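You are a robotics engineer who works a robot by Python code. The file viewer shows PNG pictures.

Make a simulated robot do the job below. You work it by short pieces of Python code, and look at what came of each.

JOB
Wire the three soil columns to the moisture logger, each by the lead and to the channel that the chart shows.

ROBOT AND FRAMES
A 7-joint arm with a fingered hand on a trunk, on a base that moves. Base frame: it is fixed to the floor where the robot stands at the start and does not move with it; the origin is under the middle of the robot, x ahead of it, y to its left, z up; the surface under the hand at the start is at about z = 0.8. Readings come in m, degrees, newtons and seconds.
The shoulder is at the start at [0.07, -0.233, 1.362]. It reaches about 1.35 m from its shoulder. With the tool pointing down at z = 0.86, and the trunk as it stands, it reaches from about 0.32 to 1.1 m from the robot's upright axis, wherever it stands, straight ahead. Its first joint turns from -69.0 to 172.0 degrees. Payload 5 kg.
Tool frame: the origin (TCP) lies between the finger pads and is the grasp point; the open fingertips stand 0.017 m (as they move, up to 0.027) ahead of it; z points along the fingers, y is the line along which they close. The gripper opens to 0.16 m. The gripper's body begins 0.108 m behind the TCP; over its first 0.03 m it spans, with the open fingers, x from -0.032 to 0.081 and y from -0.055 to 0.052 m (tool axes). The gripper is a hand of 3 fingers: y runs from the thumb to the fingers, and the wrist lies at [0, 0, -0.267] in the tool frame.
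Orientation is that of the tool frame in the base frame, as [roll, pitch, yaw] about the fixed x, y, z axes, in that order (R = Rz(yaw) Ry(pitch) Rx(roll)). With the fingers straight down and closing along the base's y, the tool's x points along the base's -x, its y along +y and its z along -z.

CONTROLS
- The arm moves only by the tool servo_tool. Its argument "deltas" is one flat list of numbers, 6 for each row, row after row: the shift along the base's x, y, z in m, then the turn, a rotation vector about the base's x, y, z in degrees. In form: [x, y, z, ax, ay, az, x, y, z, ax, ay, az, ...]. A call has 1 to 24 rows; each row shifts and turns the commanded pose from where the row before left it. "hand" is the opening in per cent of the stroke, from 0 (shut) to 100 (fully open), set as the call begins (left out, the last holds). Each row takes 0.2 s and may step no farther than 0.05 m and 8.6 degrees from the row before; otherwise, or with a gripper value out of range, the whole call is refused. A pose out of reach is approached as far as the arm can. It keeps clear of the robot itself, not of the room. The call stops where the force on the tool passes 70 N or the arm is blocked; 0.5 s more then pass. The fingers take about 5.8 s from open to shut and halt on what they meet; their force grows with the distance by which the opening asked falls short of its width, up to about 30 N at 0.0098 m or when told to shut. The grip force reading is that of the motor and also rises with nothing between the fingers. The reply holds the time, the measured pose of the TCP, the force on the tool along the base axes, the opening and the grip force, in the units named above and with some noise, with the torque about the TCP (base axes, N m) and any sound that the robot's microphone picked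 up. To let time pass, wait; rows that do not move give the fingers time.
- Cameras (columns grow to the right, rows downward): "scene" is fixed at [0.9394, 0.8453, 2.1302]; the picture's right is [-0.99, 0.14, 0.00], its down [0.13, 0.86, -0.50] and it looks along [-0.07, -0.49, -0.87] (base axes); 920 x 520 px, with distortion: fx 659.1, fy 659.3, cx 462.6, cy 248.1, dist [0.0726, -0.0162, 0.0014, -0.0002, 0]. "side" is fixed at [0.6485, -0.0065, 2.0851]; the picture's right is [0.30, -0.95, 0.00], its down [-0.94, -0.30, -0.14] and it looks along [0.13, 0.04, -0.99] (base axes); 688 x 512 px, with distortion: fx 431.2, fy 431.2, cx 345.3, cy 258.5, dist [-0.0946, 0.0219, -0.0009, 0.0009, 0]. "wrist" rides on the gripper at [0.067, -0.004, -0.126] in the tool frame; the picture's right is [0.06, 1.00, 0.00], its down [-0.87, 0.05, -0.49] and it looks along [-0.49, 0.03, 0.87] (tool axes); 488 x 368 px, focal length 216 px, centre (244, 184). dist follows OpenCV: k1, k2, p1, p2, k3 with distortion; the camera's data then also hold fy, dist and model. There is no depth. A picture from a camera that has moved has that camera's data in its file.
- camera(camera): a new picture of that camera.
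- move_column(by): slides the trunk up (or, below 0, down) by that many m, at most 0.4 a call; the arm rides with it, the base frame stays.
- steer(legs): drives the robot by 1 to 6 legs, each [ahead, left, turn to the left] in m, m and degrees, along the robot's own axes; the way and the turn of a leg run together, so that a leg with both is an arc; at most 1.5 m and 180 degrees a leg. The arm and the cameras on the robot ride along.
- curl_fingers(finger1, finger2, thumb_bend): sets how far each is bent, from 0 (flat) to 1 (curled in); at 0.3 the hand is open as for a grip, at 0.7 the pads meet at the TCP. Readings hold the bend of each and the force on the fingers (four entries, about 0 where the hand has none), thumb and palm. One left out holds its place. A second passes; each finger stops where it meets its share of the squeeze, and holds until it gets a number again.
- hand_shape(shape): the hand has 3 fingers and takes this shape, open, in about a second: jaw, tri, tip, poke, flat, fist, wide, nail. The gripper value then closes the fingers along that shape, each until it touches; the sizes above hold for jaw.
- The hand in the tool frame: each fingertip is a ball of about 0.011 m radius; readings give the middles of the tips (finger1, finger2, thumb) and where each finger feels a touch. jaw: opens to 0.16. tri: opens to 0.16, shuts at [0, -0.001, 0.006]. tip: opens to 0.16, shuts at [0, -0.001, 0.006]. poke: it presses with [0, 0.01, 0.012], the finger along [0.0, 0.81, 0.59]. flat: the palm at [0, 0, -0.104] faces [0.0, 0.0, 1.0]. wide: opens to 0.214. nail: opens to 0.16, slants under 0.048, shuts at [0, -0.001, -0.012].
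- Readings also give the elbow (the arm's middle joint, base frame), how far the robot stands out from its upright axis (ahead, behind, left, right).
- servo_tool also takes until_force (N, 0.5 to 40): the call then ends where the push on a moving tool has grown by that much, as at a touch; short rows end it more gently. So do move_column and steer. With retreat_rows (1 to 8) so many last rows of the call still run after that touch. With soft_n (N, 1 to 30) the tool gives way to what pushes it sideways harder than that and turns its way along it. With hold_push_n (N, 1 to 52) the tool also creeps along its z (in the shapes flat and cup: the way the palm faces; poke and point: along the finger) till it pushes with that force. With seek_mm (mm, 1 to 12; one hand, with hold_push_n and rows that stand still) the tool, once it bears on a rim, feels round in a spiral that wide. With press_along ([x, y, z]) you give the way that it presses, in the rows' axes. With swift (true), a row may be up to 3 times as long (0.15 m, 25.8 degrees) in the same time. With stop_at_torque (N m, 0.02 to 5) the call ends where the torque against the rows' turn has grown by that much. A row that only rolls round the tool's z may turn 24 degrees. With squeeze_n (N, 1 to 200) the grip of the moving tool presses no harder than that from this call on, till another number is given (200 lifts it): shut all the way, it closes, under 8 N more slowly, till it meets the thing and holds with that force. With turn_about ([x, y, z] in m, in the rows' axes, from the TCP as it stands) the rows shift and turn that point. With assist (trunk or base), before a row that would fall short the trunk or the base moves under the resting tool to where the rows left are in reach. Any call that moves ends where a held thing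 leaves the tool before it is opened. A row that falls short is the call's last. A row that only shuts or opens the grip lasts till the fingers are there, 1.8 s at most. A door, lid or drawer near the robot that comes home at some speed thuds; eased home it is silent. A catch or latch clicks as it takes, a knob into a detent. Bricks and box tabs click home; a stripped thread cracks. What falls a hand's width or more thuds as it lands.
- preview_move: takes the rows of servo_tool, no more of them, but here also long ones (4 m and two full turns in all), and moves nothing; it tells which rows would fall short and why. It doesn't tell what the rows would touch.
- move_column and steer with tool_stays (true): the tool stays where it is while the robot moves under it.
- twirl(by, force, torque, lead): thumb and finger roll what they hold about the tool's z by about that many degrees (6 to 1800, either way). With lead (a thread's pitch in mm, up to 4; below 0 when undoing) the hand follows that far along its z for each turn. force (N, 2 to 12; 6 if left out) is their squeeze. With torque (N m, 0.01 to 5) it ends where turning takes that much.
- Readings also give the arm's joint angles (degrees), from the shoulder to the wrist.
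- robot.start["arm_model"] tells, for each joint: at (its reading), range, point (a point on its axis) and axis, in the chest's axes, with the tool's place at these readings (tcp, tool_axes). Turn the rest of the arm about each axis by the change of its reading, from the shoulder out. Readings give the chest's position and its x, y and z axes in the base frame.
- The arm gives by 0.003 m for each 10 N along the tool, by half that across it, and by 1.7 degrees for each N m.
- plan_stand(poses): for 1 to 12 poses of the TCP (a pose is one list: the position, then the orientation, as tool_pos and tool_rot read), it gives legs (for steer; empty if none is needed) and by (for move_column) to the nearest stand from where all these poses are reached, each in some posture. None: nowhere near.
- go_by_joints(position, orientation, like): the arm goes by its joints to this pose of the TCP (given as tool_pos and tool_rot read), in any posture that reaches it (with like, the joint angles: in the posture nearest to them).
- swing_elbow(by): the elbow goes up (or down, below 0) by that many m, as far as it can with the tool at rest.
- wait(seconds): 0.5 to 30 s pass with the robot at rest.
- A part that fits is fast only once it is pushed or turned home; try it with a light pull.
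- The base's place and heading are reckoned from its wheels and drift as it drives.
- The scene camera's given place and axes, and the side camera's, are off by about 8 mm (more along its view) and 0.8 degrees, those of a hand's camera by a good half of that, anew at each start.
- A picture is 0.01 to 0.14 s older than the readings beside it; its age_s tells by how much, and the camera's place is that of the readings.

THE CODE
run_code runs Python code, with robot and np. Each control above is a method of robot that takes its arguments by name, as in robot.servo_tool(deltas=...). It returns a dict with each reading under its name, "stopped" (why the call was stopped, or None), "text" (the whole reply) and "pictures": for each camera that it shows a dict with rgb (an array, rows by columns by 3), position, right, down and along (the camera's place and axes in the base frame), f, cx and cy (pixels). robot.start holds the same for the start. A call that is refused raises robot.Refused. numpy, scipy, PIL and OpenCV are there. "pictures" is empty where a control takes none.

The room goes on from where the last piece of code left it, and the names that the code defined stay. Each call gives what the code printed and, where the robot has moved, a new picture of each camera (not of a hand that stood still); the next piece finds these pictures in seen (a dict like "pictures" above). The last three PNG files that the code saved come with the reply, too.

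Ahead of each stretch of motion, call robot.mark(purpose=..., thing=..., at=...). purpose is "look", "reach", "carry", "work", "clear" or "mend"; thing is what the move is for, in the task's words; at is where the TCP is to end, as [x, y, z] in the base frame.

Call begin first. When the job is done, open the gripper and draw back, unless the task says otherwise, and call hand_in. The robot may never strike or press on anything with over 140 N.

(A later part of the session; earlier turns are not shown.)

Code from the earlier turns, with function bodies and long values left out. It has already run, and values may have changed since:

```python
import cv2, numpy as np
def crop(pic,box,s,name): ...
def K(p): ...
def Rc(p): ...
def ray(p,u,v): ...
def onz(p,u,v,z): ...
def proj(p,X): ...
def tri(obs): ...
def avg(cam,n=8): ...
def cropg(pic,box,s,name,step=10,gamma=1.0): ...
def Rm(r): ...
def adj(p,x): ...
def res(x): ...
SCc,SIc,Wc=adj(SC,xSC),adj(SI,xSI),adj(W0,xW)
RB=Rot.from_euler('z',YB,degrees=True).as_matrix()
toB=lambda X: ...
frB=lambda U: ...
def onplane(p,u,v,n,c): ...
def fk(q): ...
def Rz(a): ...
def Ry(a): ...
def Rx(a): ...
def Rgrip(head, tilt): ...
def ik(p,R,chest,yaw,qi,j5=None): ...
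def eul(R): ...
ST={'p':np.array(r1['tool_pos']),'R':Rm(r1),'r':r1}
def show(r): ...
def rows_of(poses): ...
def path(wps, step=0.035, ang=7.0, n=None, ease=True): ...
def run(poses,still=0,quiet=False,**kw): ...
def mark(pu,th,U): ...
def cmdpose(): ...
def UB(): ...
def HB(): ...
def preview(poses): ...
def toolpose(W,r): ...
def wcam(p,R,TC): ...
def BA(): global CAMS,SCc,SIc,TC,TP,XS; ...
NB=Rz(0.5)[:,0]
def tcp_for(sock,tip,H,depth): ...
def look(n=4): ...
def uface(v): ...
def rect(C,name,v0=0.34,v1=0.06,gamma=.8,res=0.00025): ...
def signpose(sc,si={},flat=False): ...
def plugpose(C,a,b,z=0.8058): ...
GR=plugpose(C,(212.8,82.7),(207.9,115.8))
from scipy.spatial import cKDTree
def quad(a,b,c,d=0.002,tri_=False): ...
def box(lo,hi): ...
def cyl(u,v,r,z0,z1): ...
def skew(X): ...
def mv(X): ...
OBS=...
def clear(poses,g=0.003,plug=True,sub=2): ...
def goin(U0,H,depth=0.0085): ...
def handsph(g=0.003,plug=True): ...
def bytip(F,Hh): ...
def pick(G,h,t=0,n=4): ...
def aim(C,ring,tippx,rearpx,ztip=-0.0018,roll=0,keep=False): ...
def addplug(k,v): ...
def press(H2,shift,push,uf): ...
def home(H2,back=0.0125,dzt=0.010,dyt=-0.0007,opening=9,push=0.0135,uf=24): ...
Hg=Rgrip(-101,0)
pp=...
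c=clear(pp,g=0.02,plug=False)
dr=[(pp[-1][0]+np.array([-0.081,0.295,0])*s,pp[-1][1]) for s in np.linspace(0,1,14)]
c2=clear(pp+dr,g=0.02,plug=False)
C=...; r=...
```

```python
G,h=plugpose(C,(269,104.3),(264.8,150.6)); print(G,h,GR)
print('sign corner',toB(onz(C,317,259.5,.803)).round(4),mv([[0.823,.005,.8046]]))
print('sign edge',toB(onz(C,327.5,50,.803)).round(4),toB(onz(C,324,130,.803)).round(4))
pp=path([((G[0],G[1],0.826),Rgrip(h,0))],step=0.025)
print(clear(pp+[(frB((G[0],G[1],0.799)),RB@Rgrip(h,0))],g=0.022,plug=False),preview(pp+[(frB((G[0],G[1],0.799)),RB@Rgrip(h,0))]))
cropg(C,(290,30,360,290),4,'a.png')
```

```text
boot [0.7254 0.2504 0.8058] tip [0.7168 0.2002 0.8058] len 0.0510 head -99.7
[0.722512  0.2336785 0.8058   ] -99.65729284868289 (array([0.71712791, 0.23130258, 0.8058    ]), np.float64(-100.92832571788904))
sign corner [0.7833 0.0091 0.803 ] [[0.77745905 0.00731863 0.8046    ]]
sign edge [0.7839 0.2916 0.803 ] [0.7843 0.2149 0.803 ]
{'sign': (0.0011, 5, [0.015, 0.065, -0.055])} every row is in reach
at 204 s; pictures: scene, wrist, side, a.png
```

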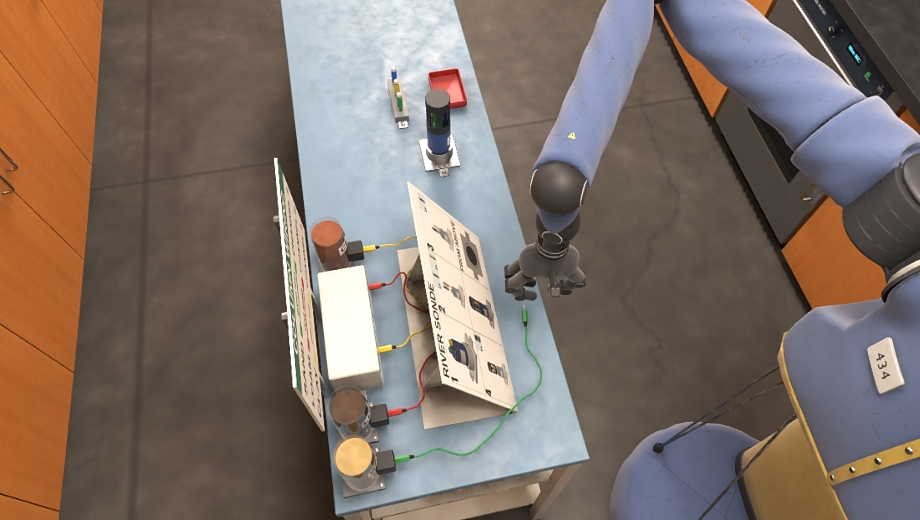

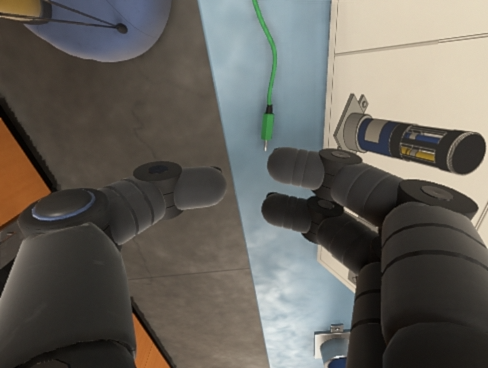

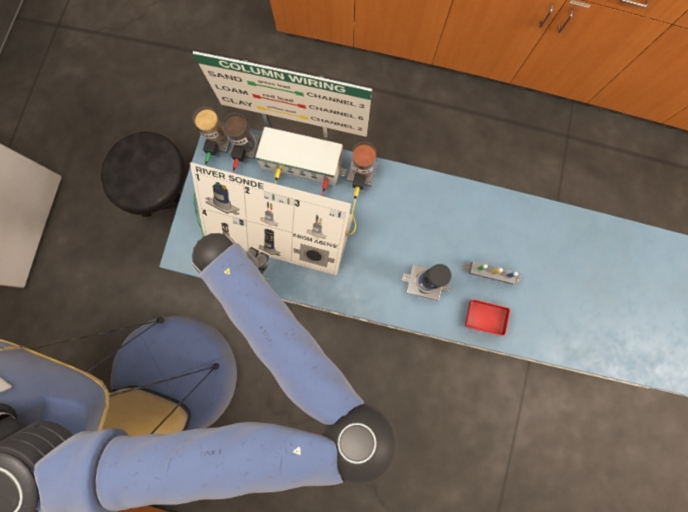

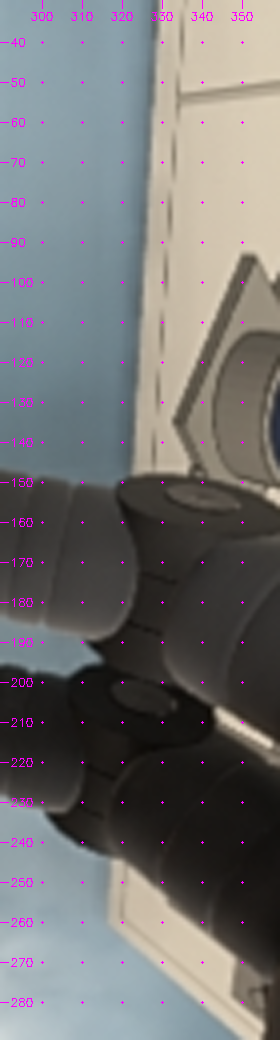

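```python
DR=np.array([0.004,0.002,0])
TR={k:cKDTree(v+DR) for k,v in OBS.items() if k!='yellow'}
r=run(path([((G[0]-0.002,G[1],0.826),Rgrip(h,0))],step=0.025))
C=look(); cropg(C,(215,125,275,225),10,'a.png',step=5,gamma=1); cropg(C,(300,0,420,160),5,'b.png')
```

```text
t 205.1 stop None B [0.7189 0.234  0.8261] head -99.8 tilt 0.0 roll -0.0 F [-0.4  0.   0.4] gap 0.0207 grip 0.2 [0.0, 0.0, 0.0, 0.1, 0.0, 0.0]
   tips [[0.0153, 0.0208, -0.0113], [-0.0152, 0.02, -0.0118], [-0.0001, -0.0226, -0.0135]] q [93.2, 63.6, -119.7, 125.3, -67.0, -14.2, 155.1] [("joints allow a turn about the tool's z of", [10.0, -330.0])]
at 205 s; pictures: scene, wrist, side, a.png, b.png
```

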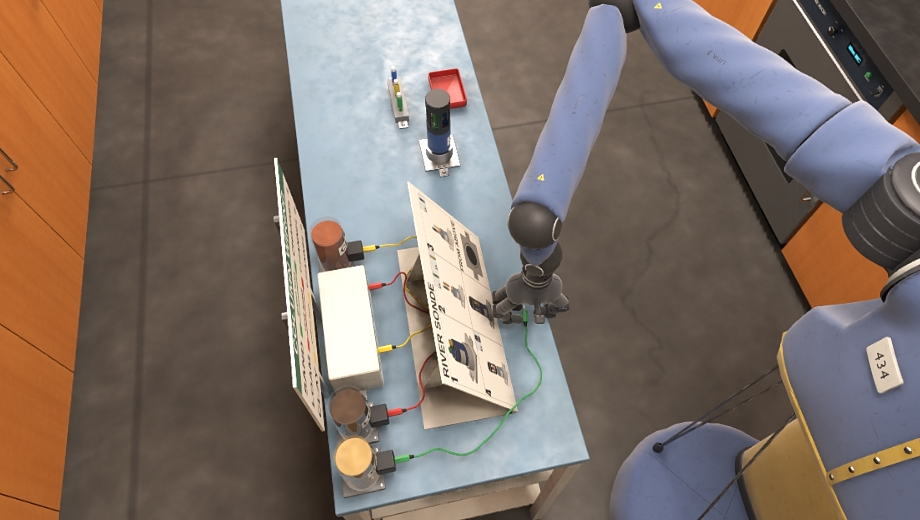

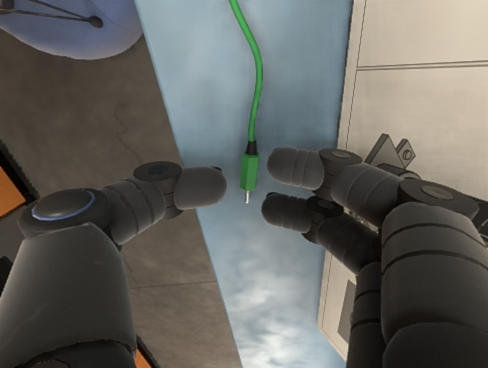

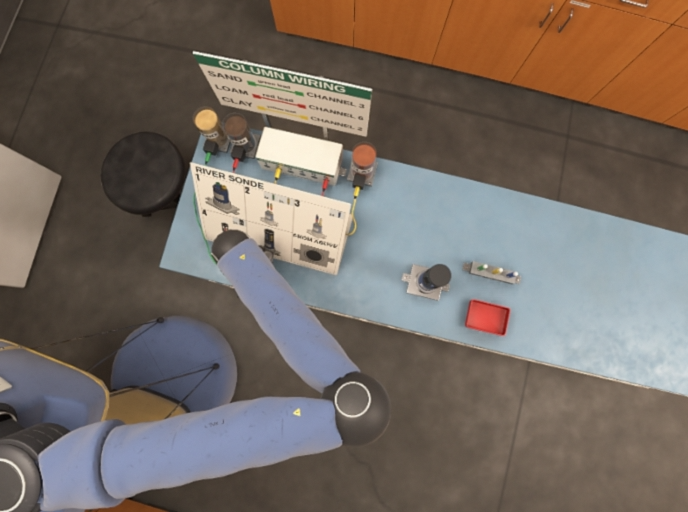

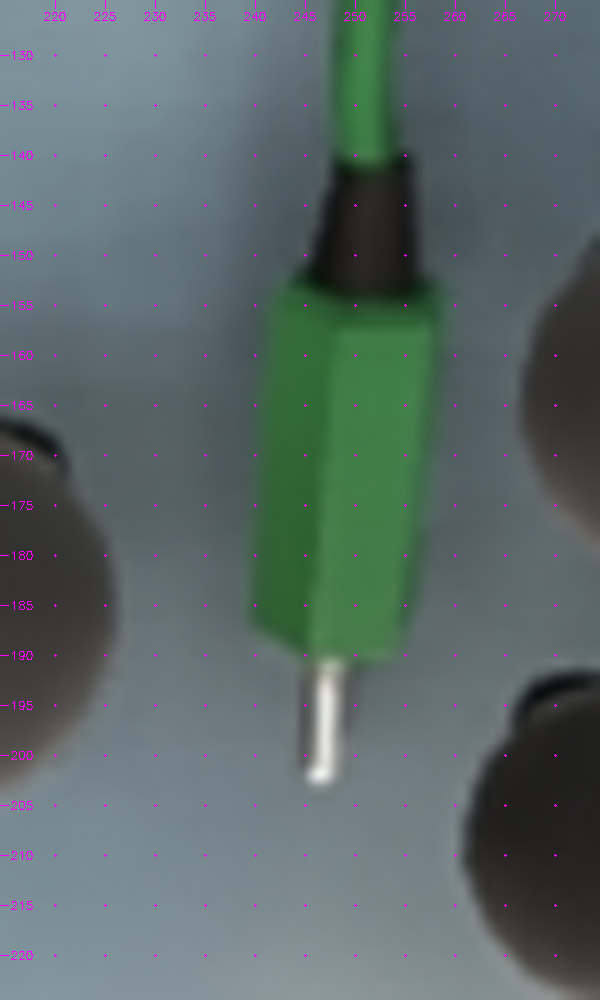

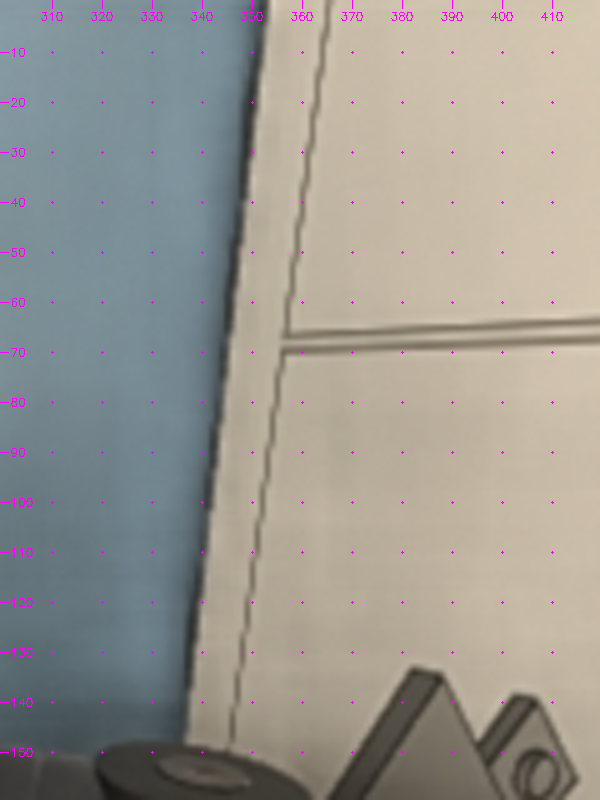

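```python
print(UB(),HB())
C=look(6)
cropg(C,(200,110,300,230),7,'a.png',10)
```

```text
[0.720512  0.2336785 0.826    ] [[ 1.67754609e-01  9.85828784e-01 -3.25260438e-19]
 [ 9.85828784e-01 -1.67754609e-01 -7.23967535e-19]
 [-7.68271972e-19 -1.99202212e-19 -1.00000000e+00]]
at 205 s; pictures: a.png
```

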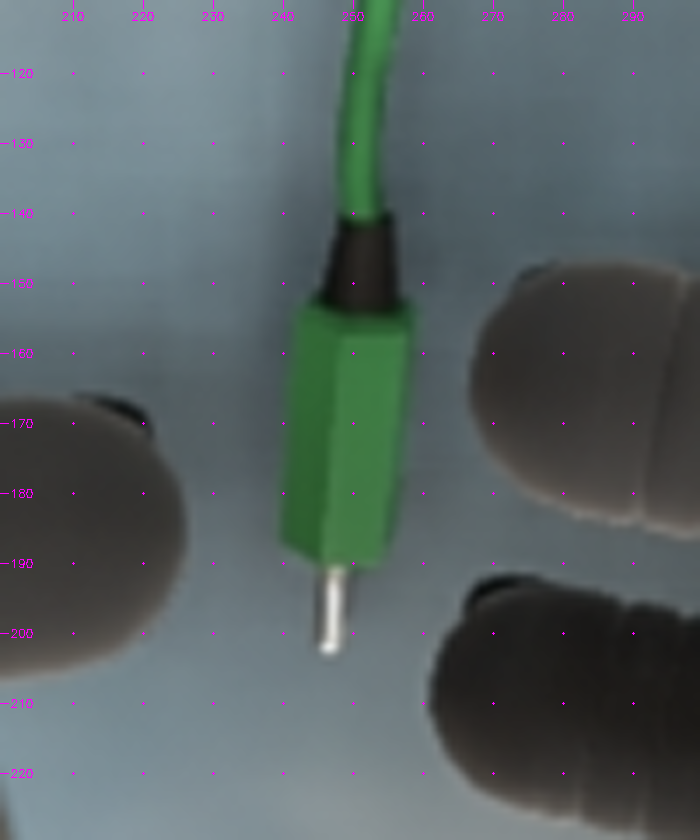

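```python
G,h=plugpose(C,(251.7,140),(246.3,203)); off=UB()-toB(C['tp'][0]); print(G,h,off)
from PIL import Image
a=avg('scene',3); b=avg('side',3)
Image.fromarray(np.uint8(a['rgb'])).resize((1380,780),Image.LANCZOS).save('a.png')
Image.fromarray(np.uint8(b['rgb'])).resize((1376,1024),Image.LANCZOS).save('b.png')
Image.fromarray(np.uint8(C['rgb'])).resize((976,736),Image.LANCZOS).save('c.png')
print(list(TR.keys()))
```

```text
boot [0.7256 0.2513 0.8058] tip [0.7165 0.2    0.8058] len 0.0521 head -100.0
[0.72252879 0.23402215 0.8058    ] -100.0434680071589 [ 1.23974831e-03  5.65609402e-05 -3.17428393e-04]
['sign', 'gusset', 'chart', 'logger', 'columns', 'sonde', 'sandplug', 'loamplug', 'ch6', 'ch2', 'clayplug']
at 205 s; pictures: a.png, b.png, c.png
```

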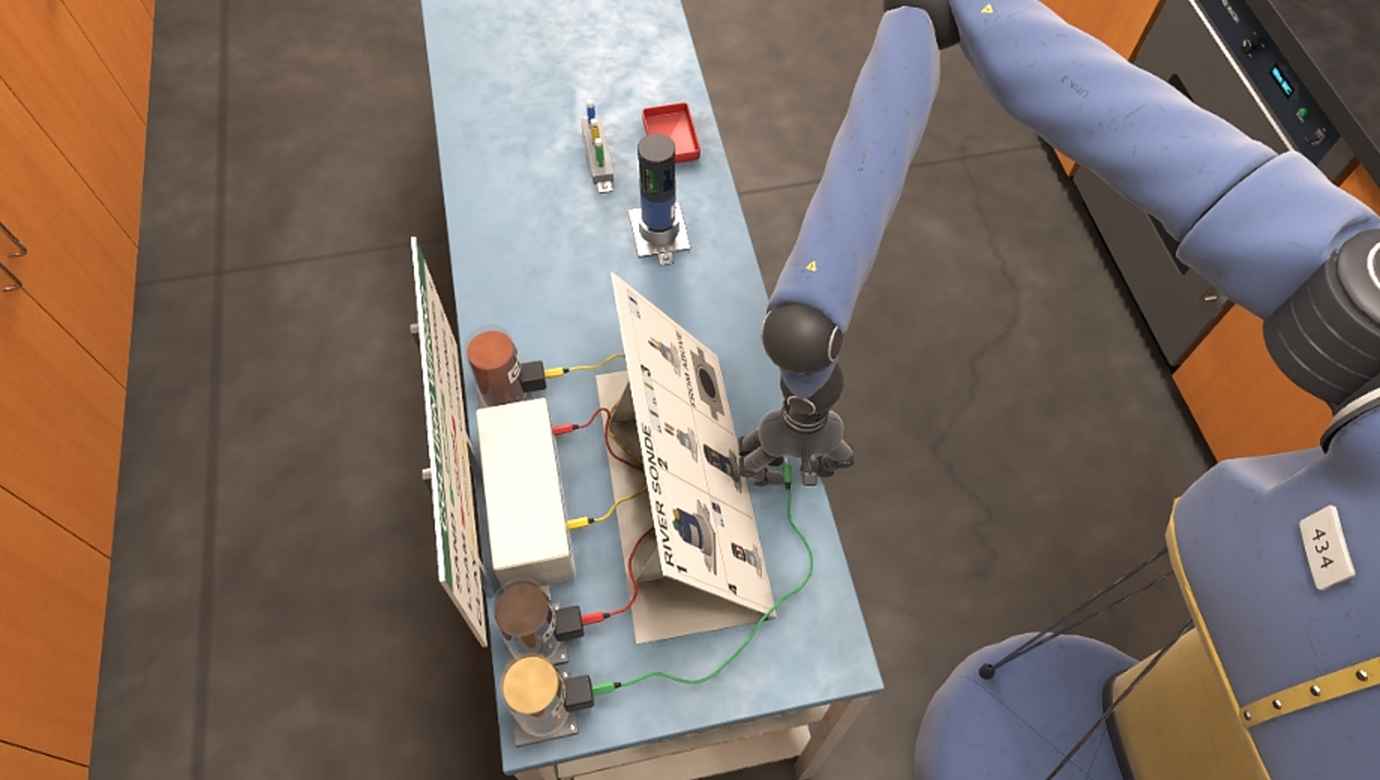

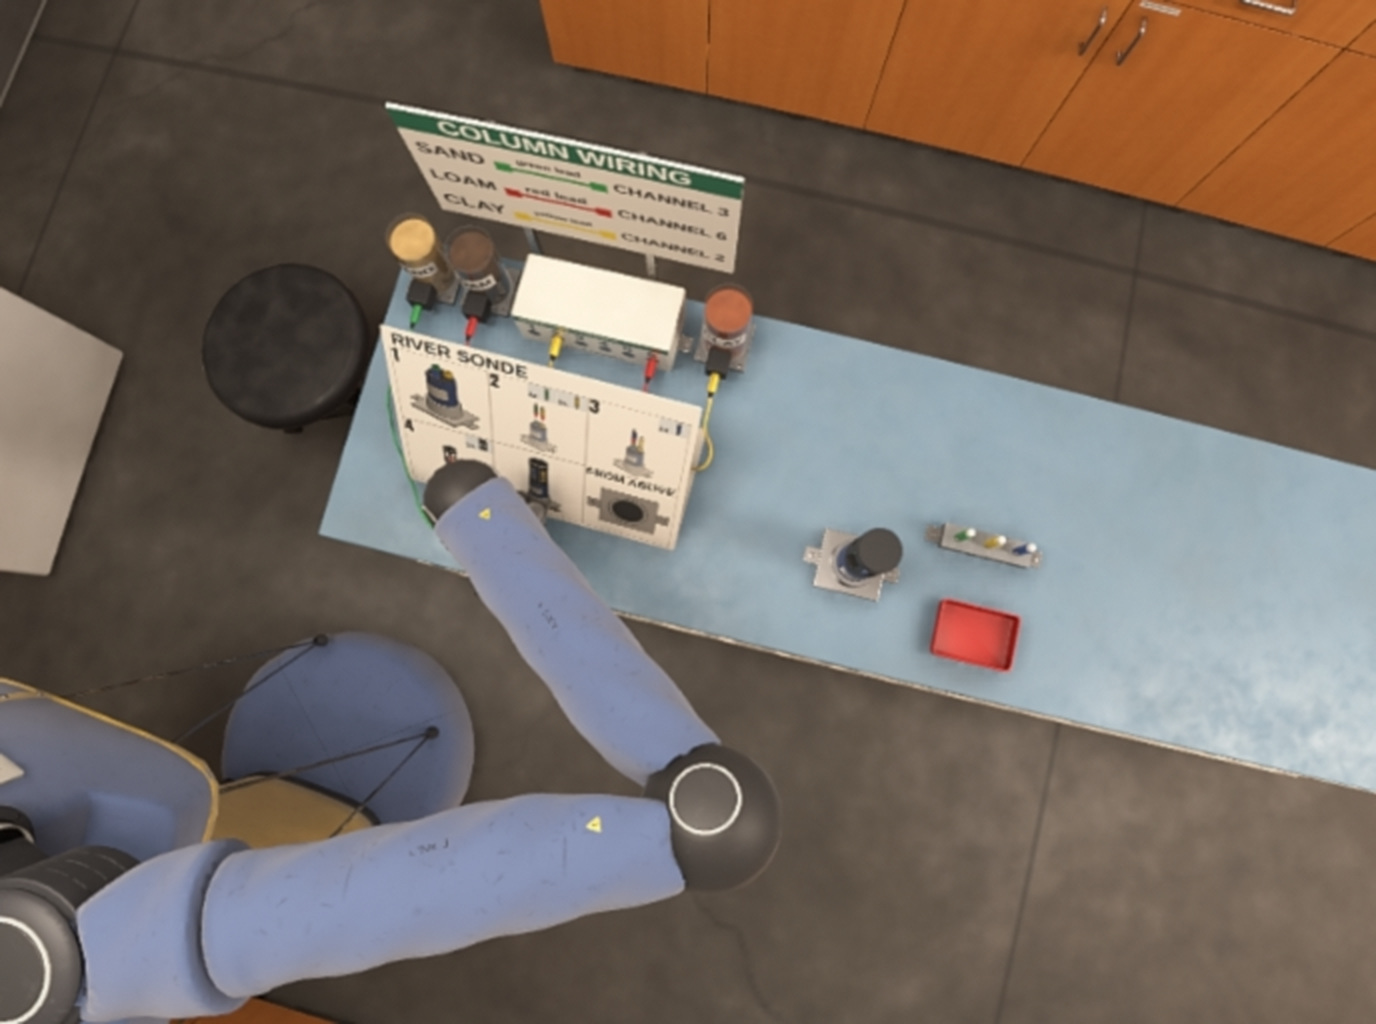

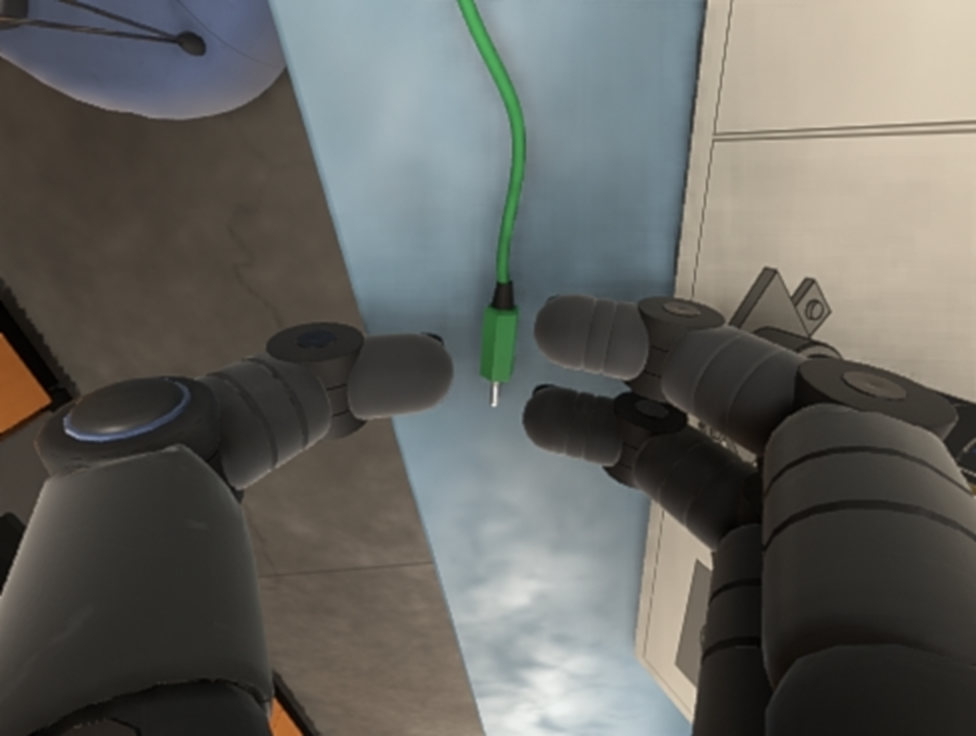

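```python
G=G+0.5*off; G[0]-=0.0017
print(clear(path([((G[0],G[1],0.815),Rgrip(h,0)),((G[0],G[1],0.7985),Rgrip(h,0))],n=3),g=0.021,plug=False))
mark('reach','green lead, free plug',(G[0],G[1],0.7985))
r=pick(G,h,0,n=3)
mark('carry','green lead, plug to channel 3',(1.0,0.221,0.839))
U=UB()
r=run([(frB(U+np.array([-0.001*k,0.001*k*k,0.008*k])),ST['R']) for k in (1,2,3)])
C=look(6); cropg(C,(205,145,275,260),8,'a.png',5,.6)
```

```text
{'sign': (0.0055, 2, [0.015, 0.064, -0.055])}
t 208.3 stop None B [0.7215 0.2351 0.799 ] head -100.1 tilt -0.1 roll 0.1 F [0.4 1.7 2.5] gap 0.0211 grip 0.1 [1.3, 0.8, 0.1, 0.0, 0.6, 0.0]
   tips [[0.0151, 0.0212, -0.0116], [-0.0152, 0.02, -0.0118], [-0.0001, -0.0226, -0.0135]] q [93.1, 62.3, -122.3, 124.1, -64.3, -15.2, 154.8] [('mean force', [0.3, -0.12, 0.87]), ('touch', [[0.0153, 0.0185, -0.0009], [-0.0141, 0.0191, -0.0018], [0.0002, -0.0227, -0.0005]]), ("joints allow a turn about the tool's z of", [20.0, -330.0])]
t 210.1 stop None B [0.7212 0.2331 0.7973] head -100.2 tilt -0.1 roll 0.0 F [ 1.2 -0.3  4.1] gap 0.007 grip 5.2 [2.1, 3.8, 0.0, 0.1, 4.8, 0.0]
   tips [[0.0148, 0.0123, -0.0122], [-0.0151, 0.013, -0.0122], [-0.0001, -0.0159, -0.0144]] q [93.0, 62.3, -122.3, 124.0, -64.3, -15.3, 154.8] [('mean force', [0.11, -0.6, 2.81]), ('touch', [[0.0153, 0.0065, -0.008], [-0.0154, 0.0083, -0.0063], [-0.001, -0.0081, -0.0098]]), ("joints allow a turn about the tool's z of", [20.0, -330.0])]
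t 211.2 stop None B [0.7188 0.2432 0.8211] head -100.2 tilt -0.1 roll -0.1 F [-0.2  0.5 -0.4] gap 0.0067 grip 4.7 [1.3, 1.8, 0.1, 0.1, 3.4, 0.0]
   tips [[0.0148, 0.0123, -0.0122], [-0.0151, 0.013, -0.0122], [-0.0001, -0.0159, -0.0144]] q [94.5, 62.4, -121.0, 126.2, -66.7, -14.2, 157.4] [('touch', [[0.0142, 0.0041, -0.0095], [-0.0137, 0.0041, -0.0095], [-0.0013, -0.0059, -0.012]]), ("joints allow a turn about the tool's z of", [10.0, -330.0])]
at 211 s; pictures: scene, wrist, side, a.png
```

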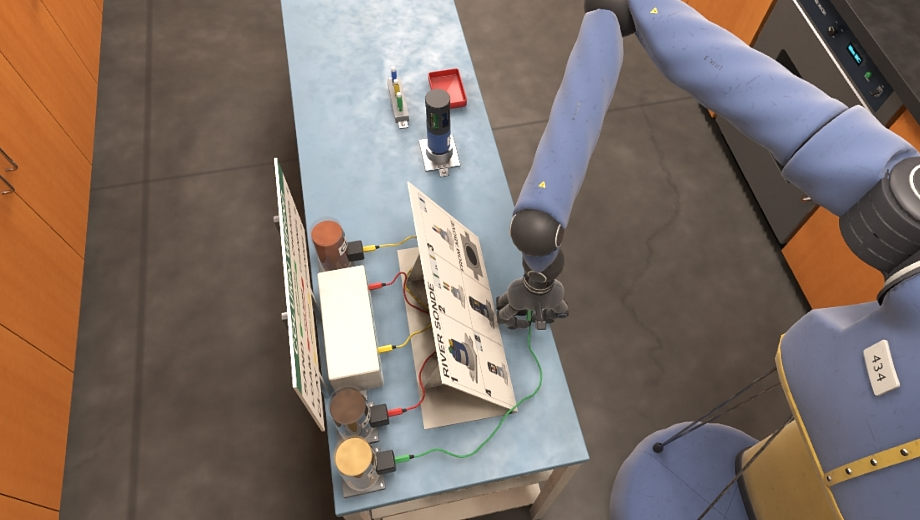

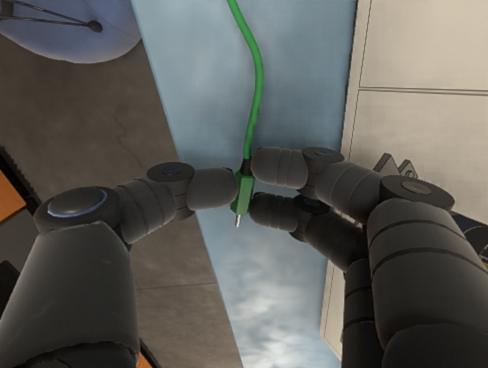

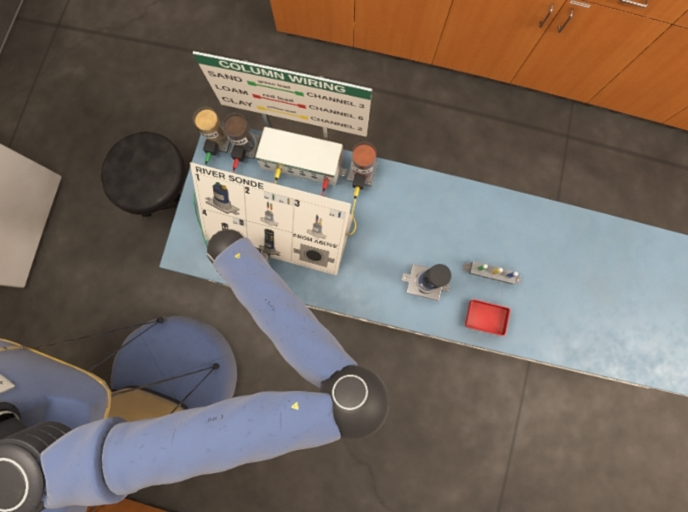

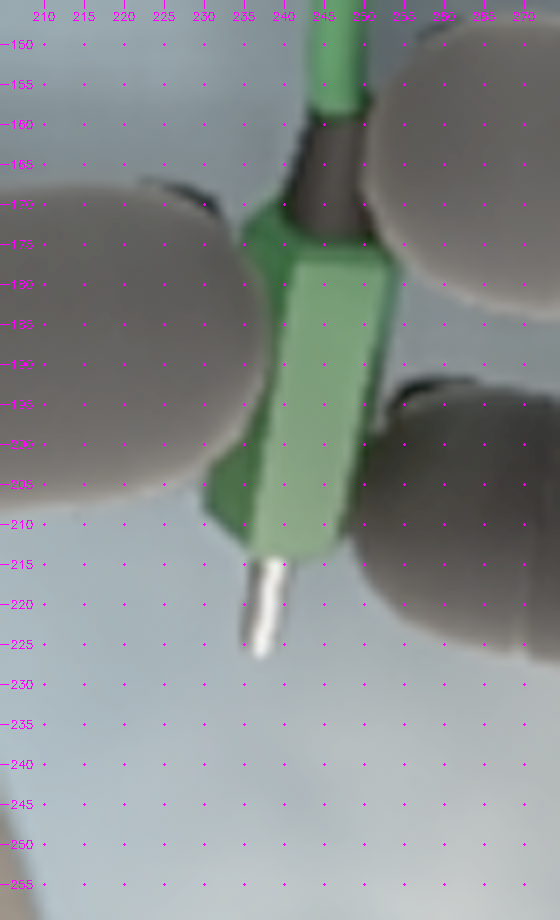

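```python
t=onz(TC,237,226.5,-0.0018); q=onz(TC,245,173,-0.0018); yaw=np.degrees(np.arctan2(t[1]-q[1],q[0]-t[0])); print(t,q,yaw, DR)
hd=0.3-yaw
def clr1(U,H,g,plug):
    S=handsph(g,plug); X=S[:,:3]@H.T+np.array(U); out={}
    for k,T in TR.items():
        d=T.query(X)[0]-S[:,3]; j=d.argmin()
        if d[j]<0.03: out[k]=(round(float(d[j]),4),S[j,:3].round(3).tolist())
    return out
S3=np.array([uface(0.219)+0.004,0.221,0.84])
for roll in (10,15,20,23):
    H=Rx(roll)@Rgrip(hd,0); U=tcp_for(S3,t,H,0.009)
    print(roll,U.round(4),clr1(U,H,0.007,False))
    H2=Rx(roll)@Rgrip(1.2,0); U2=U-NB*0.013+H2@[0,-0.0007,0.010]
    print('   ',U2.round(4),clr1(U2,H2,0.0144,False))
    print('   ',clr1(U2+NB*0.008,H2,0.005,False))
    print('   pre',clr1(tcp_for(S3,t,H,-0.009),H,0.007,True))
```

```text
[-0.03917572 -0.00356282 -0.0018    ] [ 0.00424236 -0.00055056 -0.0018    ] -3.968703482596956 [0.004 0.002 0.   ]
10 [1.0169 0.222  0.8383] {'logger': (0.0045, [-0.015, 0.055, -0.046]), 'ch2': (0.0028, [-0.015, 0.025, -0.016])}
    [1.004  0.223  0.8284] {'sign': (0.0289, [0.071, -0.004, -0.137]), 'logger': (0.0141, [-0.015, 0.059, -0.064]), 'ch6': (0.0249, [0.0, -0.067, -0.055]), 'ch2': (-0.0069, [-0.015, 0.029, -0.016])}
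    {'logger': (0.0061, [-0.015, 0.057, -0.064]), 'ch6': (0.0267, [0.0, -0.064, -0.055]), 'ch2': (-0.0066, [-0.015, 0.03, -0.018])}
   pre {'sign': (0.0204, [0.071, -0.004, -0.137]), 'logger': (0.0104, [-0.036, 0.0, -0.002]), 'ch2': (0.0029, [-0.015, 0.025, -0.016])}
15 [1.0169 0.2222 0.8384] {'logger': (0.0046, [-0.015, 0.055, -0.046]), 'ch6': (0.0255, [0.0, -0.065, -0.055]), 'ch2': (0.0054, [-0.015, 0.025, -0.016])}
    [1.004  0.224  0.8286] {'sign': (0.0287, [0.0, 0.0, -0.267]), 'logger': (0.0142, [-0.015, 0.063, -0.055]), 'ch6': (0.0192, [0.0, -0.067, -0.055]), 'ch2': (-0.0046, [-0.015, 0.029, -0.016])}
    {'logger': (0.0062, [-0.015, 0.06, -0.055]), 'ch6': (0.0211, [0.0, -0.064, -0.055]), 'ch2': (-0.0039, [-0.015, 0.03, -0.018])}
   pre {'sign': (0.0221, [0.071, -0.004, -0.137]), 'logger': (0.0104, [-0.036, 0.0, -0.002]), 'ch6': (0.0259, [0.0, -0.065, -0.055]), 'ch2': (0.0055, [-0.015, 0.025, -0.016])}
20 [1.0169 0.2223 0.8385] {'logger': (0.0047, [-0.015, 0.055, -0.046]), 'ch6': (0.0189, [0.0, -0.065, -0.055]), 'ch2': (0.008, [-0.015, 0.025, -0.016])}
    [1.004  0.2249 0.8289] {'sign': (0.0275, [0.0, 0.0, -0.267]), 'logger': (0.0143, [-0.015, 0.063, -0.055]), 'ch6': (0.0144, [0.0, -0.067, -0.055]), 'ch2': (-0.0021, [-0.015, 0.029, -0.016])}
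    {'logger': (0.0062, [-0.015, 0.06, -0.055]), 'ch6': (0.0164, [0.0, -0.064, -0.055]), 'ch2': (-0.0012, [-0.015, 0.03, -0.018])}
   pre {'sign': (0.0244, [0.071, -0.004, -0.137]), 'logger': (0.0104, [-0.036, 0.0, -0.002]), 'ch6': (0.0194, [0.0, -0.065, -0.055]), 'ch2': (0.0081, [-0.015, 0.025, -0.016])}
23 [1.0169 0.2224 0.8386] {'logger': (0.0048, [-0.015, 0.049, -0.037]), 'ch6': (0.0153, [0.0, -0.065, -0.055]), 'ch2': (0.0096, [-0.015, 0.025, -0.016])}
    [1.004  0.2255 0.8291] {'sign': (0.0271, [0.0, 0.0, -0.267]), 'logger': (0.0146, [-0.015, 0.063, -0.055]), 'ch6': (0.0123, [0.0, -0.067, -0.055]), 'ch2': (-0.0006, [-0.015, 0.029, -0.016])}
    {'logger': (0.0065, [-0.015, 0.06, -0.055]), 'ch6': (0.0142, [0.0, -0.064, -0.055]), 'ch2': (0.0004, [-0.015, 0.03, -0.018])}
   pre {'sign': (0.0239, [0.0, 0.0, -0.267]), 'logger': (0.0104, [-0.036, 0.0, -0.002]), 'ch6': (0.0158, [0.0, -0.065, -0.055]), 'ch2': (0.0097, [-0.015, 0.025, -0.016])}
at 211 s; pictures: none, as the robot has not moved
```

```python
Hf=Rx(22)@Rgrip(hd,0); Uf=tcp_for(S3,t,Hf,-0.009); print(Uf)
W1=[((0.715,0.33,0.865),Rgrip(-92,0)),((0.722,0.445,0.885),Rgrip(-72,0)),((0.775,0.522,0.892),Rgrip(-45,2)),((0.88,0.540,0.888),Rgrip(-14,6)),((0.985,0.535,0.878),Rgrip(2,9))]
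W2=[((0.999,0.49,0.874),Rgrip(2,9)),((1.000,0.40,0.872),Rgrip(2,9)),((1.000,0.29,0.870),Rx(8)@Rgrip(2.5,8)),((1.000,0.235,0.862),Rx(18)@Rgrip(3.5,4)),(Uf,Hf)]
P1=path(W1,step=0.03); print(len(P1)); print(clear(P1,g=0.007)); 
PA=path(W1+W2,step=0.025); print(len(PA)); print(clear(PA,g=0.007)); print(preview(PA))
```

```text
[0.99894924 0.2221863  0.83856967]
20
{'sign': (0.0269, 0, [0.015, 0.061, -0.055]), 'sandplug': (0.0412, 19, [0.0, -0.035, -0.018]), 'columns': (0.0448, 19, [-0.036, 0.0, -0.002])}
37
{'sign': (0.0137, 26, [0.071, -0.004, -0.137]), 'sandplug': (0.0219, 24, [-0.036, 0.0, -0.002]), 'columns': (0.0122, 28, [-0.036, 0.0, -0.002]), 'loamplug': (0.0203, 27, [-0.036, 0.0, -0.002]), 'logger': (0.0085, 31, [-0.036, 0.0, -0.002]), 'gusset': (0.0217, 29, [0.071, -0.004, -0.137]), 'ch2': (0.0092, 36, [-0.015, 0.025, -0.016]), 'ch6': (0.017, 36, [0.0, -0.065, -0.055])}
every row is in reach
at 211 s; pictures: scene, wrist, side
```

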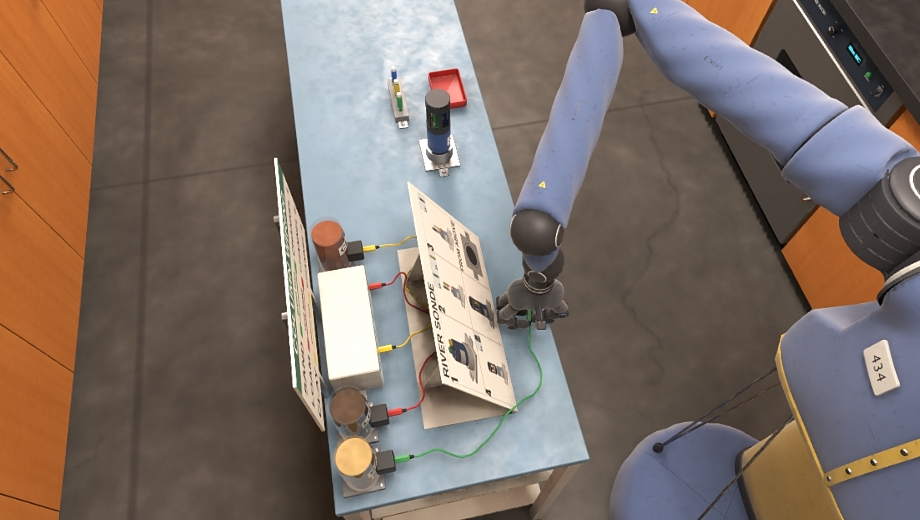

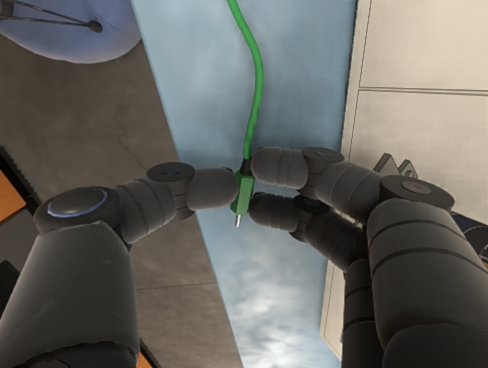

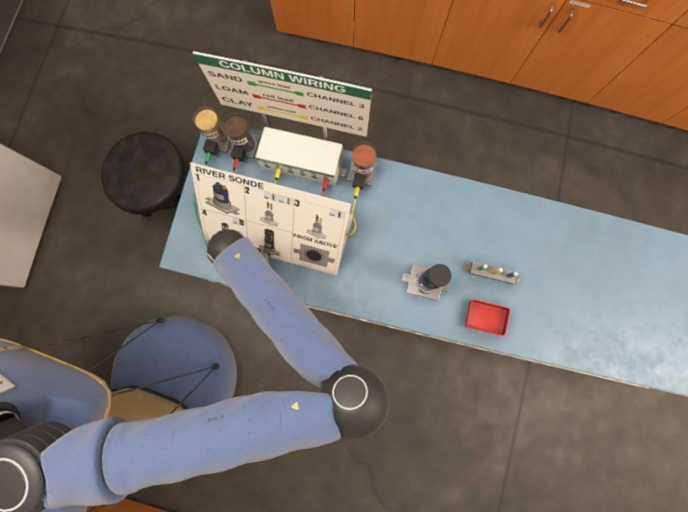

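```python
mark('carry','green lead, plug to channel 3',Uf)
P1=path(W1,step=0.026); print(len(P1))
r=run(P1,hand=0,squeeze_n=10)
C=look(6); cropg(C,(205,145,275,260),8,'a.png',5,.6)
a=avg('scene',3); cropg(a,(300,240,620,520),4,'b.png',20,1.0)
Image.fromarray(np.uint8(C['rgb'])).resize((1464,1104),Image.LANCZOS).save('c.png')
```

```text
22
t 216.0 stop None B [0.9855 0.5341 0.879 ] head 1.7 tilt 8.8 roll 0.2 F [ 0.3  0.2 -0.7] gap 0.0044 grip 10.4 [3.1, 4.3, 0.1, 0.0, 8.3, 0.1]
   tips [[0.0148, 0.0123, -0.0122], [-0.0155, 0.0119, -0.0118], [0.0, -0.0149, -0.014]] q [98.2, 18.5, -119.2, 87.8, -67.5, 16.5, 63.4] [('touch', [[0.014, 0.0032, -0.0087], [-0.0138, 0.0043, -0.0095], [-0.0009, -0.0059, -0.0119]]), ("joints allow a turn about the tool's z of", [110.0, -250.0])]
at 216 s; pictures: scene, wrist, side, a.png, b.png, c.png
```

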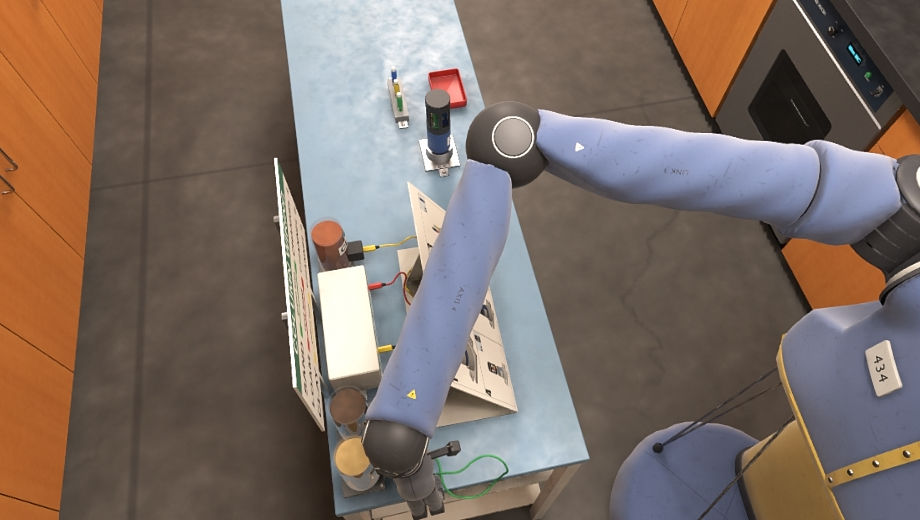

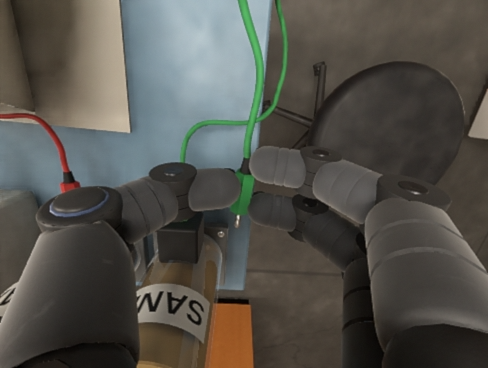

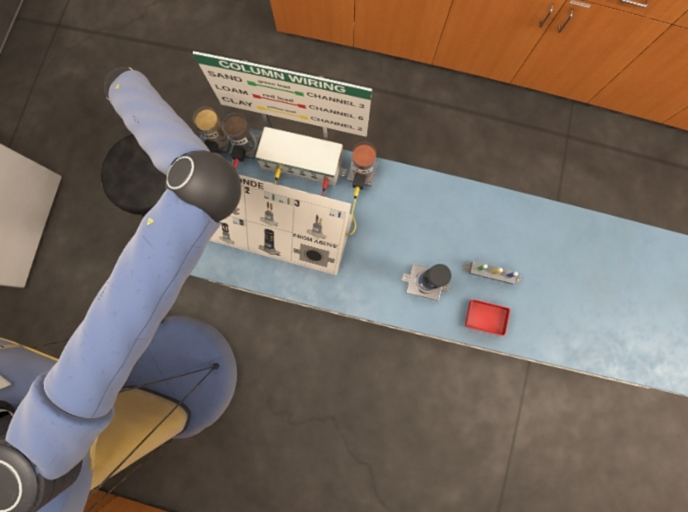

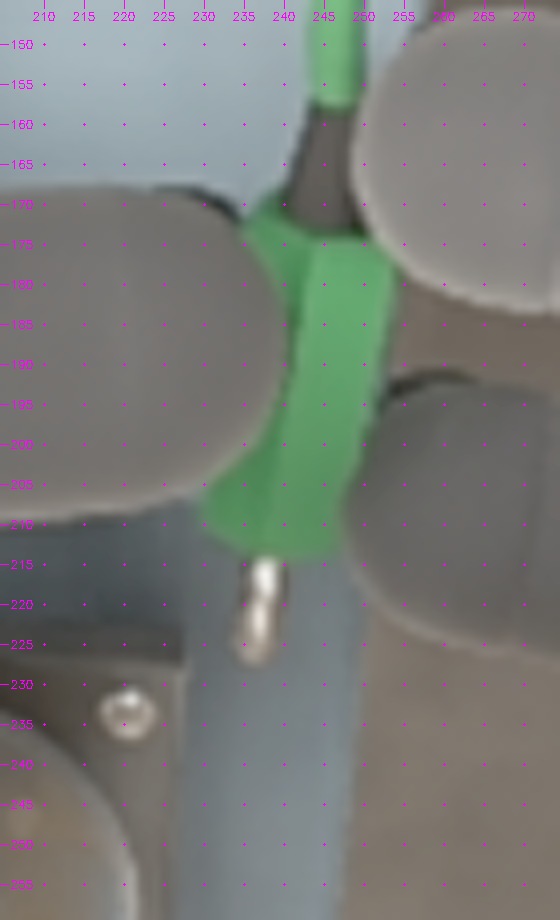

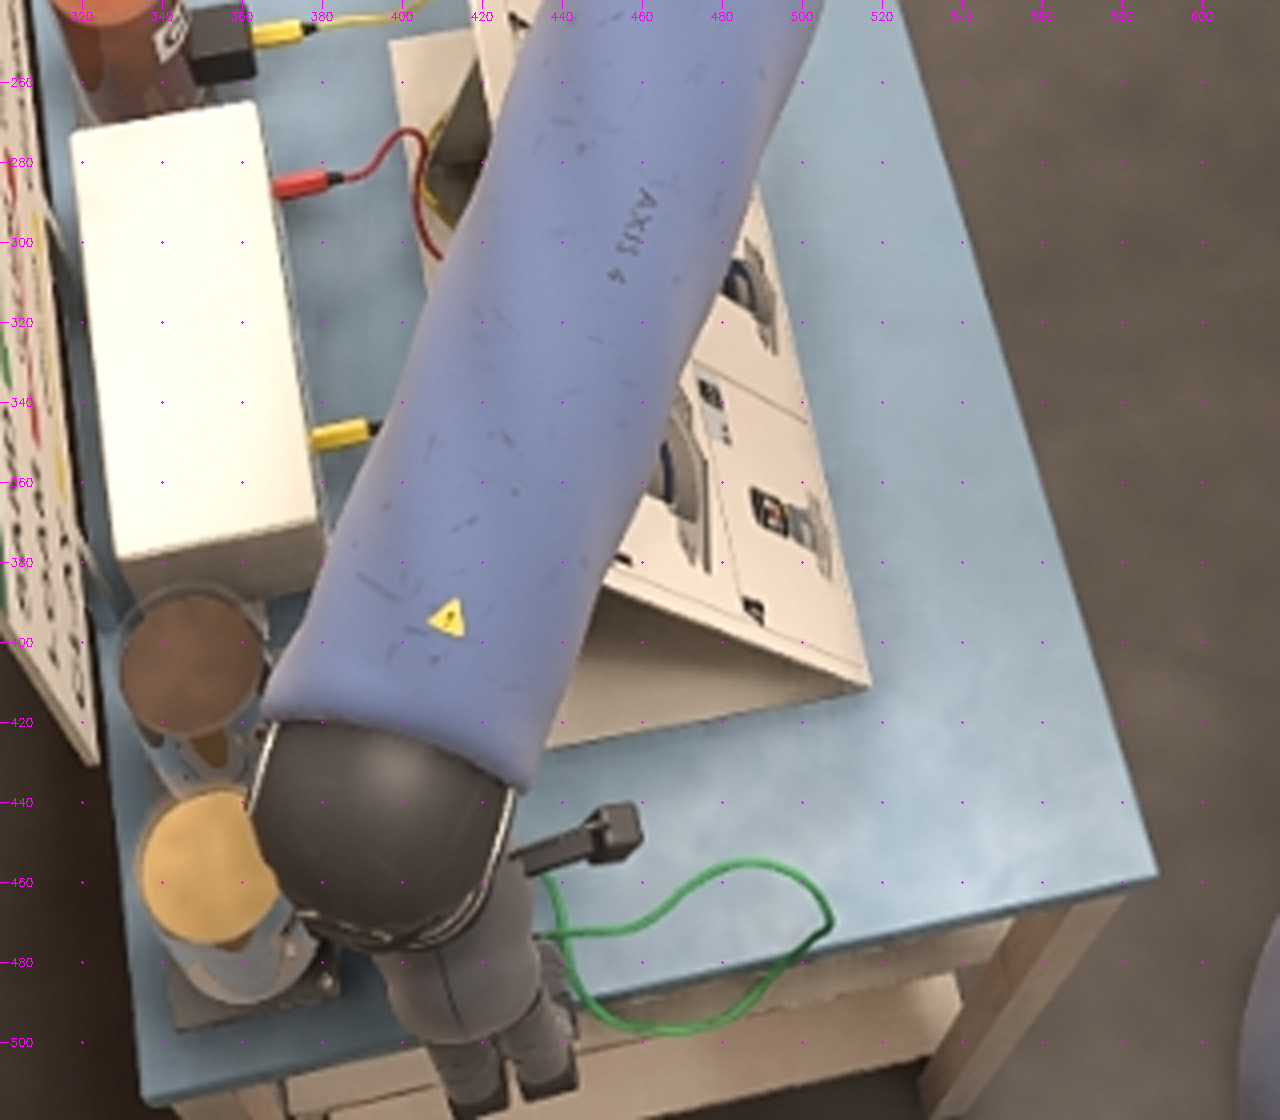

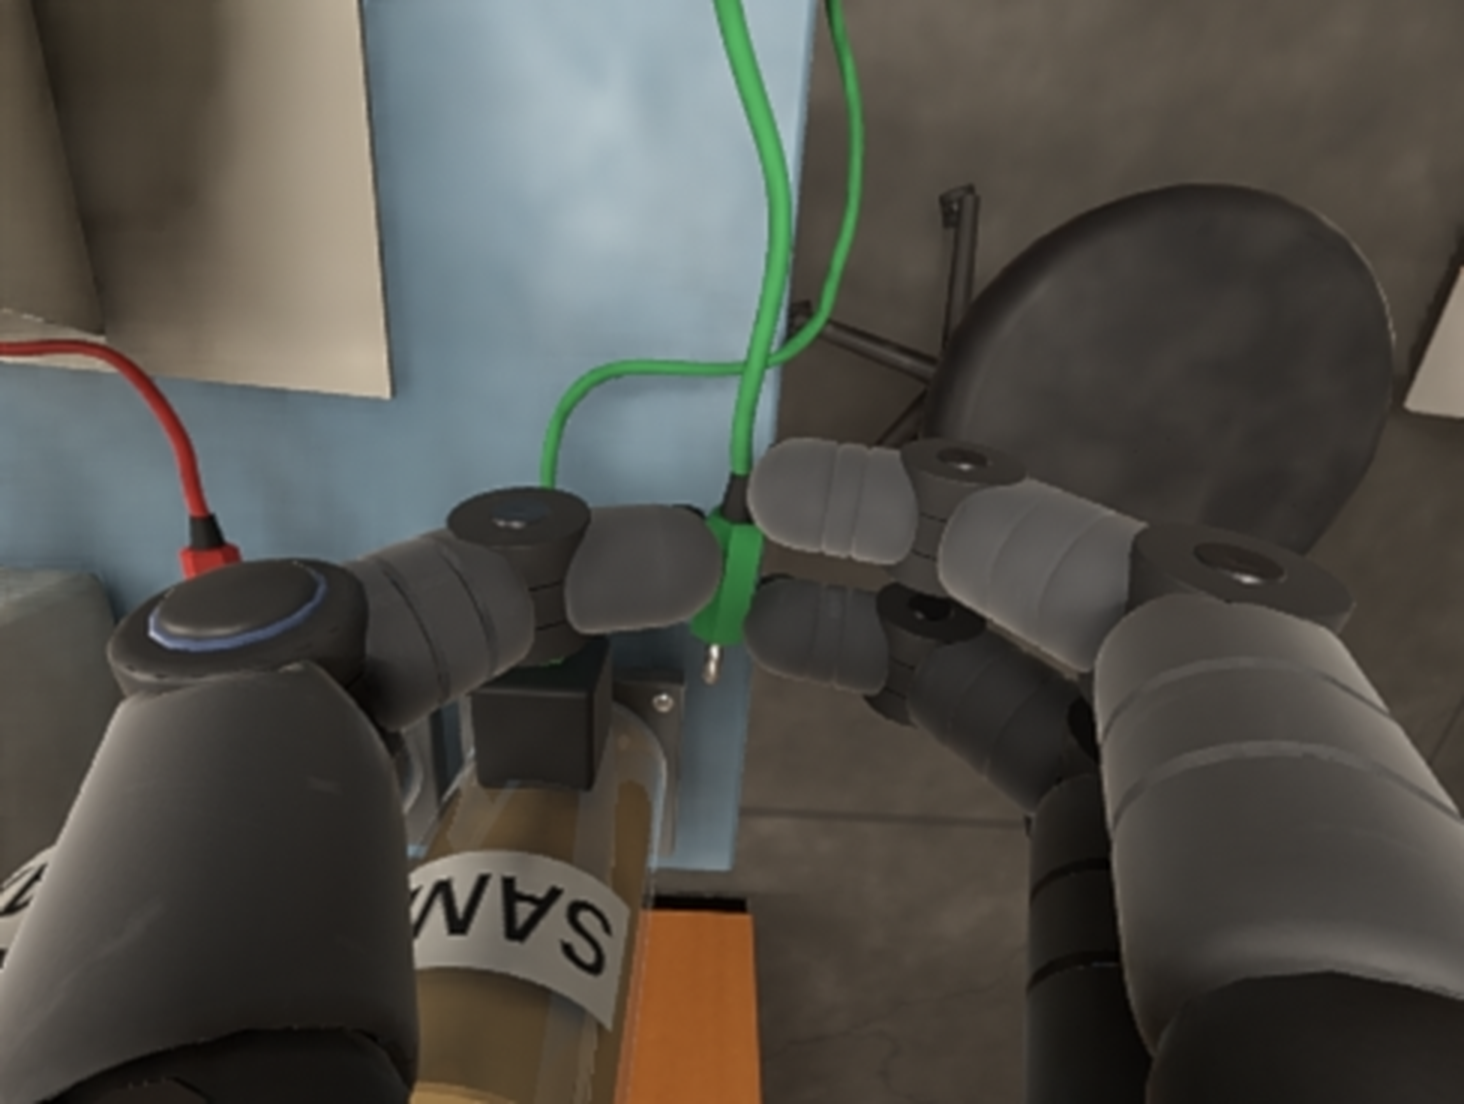

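```python
print('loam boot',toB(onz(C,67.0,172.0,0.84)), 'expect',uface(.392)-.038,.392)
for px in((157.2,227.7),(198,229.7)): print([toB(onz(C,*px,z)).round(4) for z in(.852,.855,.858)])
print('sign base corner',toB(onz(C,130,132.5,0.803)))
print({k:(TR[k].data.min(0).round(3),TR[k].data.max(0).round(3)) for k in ('sign','gusset','logger','columns','ch2','loamplug','chart')})
t=onz(TC,236.2,226.8,-0.0018); q=onz(TC,245,172,-0.0018); yaw=np.degrees(np.arctan2(t[1]-q[1],q[0]-t[0])); print(t,q,yaw)
print(UB()-toB(C['tp'][0]))
```

```text
loam boot [1.00644642 0.39155398 0.84      ] expect 1.00377604 0.392
[array([1.0456, 0.4669, 0.852 ]), array([1.0436, 0.4681, 0.855 ]), array([1.0416, 0.4693, 0.858 ])]
[array([1.0447, 0.5012, 0.852 ]), array([1.0428, 0.5017, 0.855 ]), array([1.0408, 0.5023, 0.858 ])]
sign base corner [0.9761269  0.42758111 0.803     ]
{'sign': (array([0.779, 0.006, 0.805]), array([0.942, 0.43 , 1.068])), 'gusset': (array([0.786, 0.088, 0.802]), array([0.97 , 0.348, 1.015])), 'logger': (array([1.046, 0.082, 0.8  ]), array([1.148, 0.323, 0.9  ])), 'columns': (array([ 1.045, -0.022,  0.8  ]), array([1.15 , 0.518, 0.958])), 'ch2': (array([1.009, 0.253, 0.834]), array([1.047, 0.265, 0.846])), 'loamplug': (array([1.008, 0.388, 0.834]), array([1.046, 0.4  , 0.846])), 'chart': (array([1.152, 0.017, 0.969]), array([1.156, 0.439, 1.213]))}
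[-0.03949108 -0.00412703 -0.0018    ] [ 0.00493626 -0.00059491 -0.0018    ] -4.545632569597885
[-0.00023209 -0.00062991 -0.00173259]
at 216 s; pictures: none, as the robot has not moved
```

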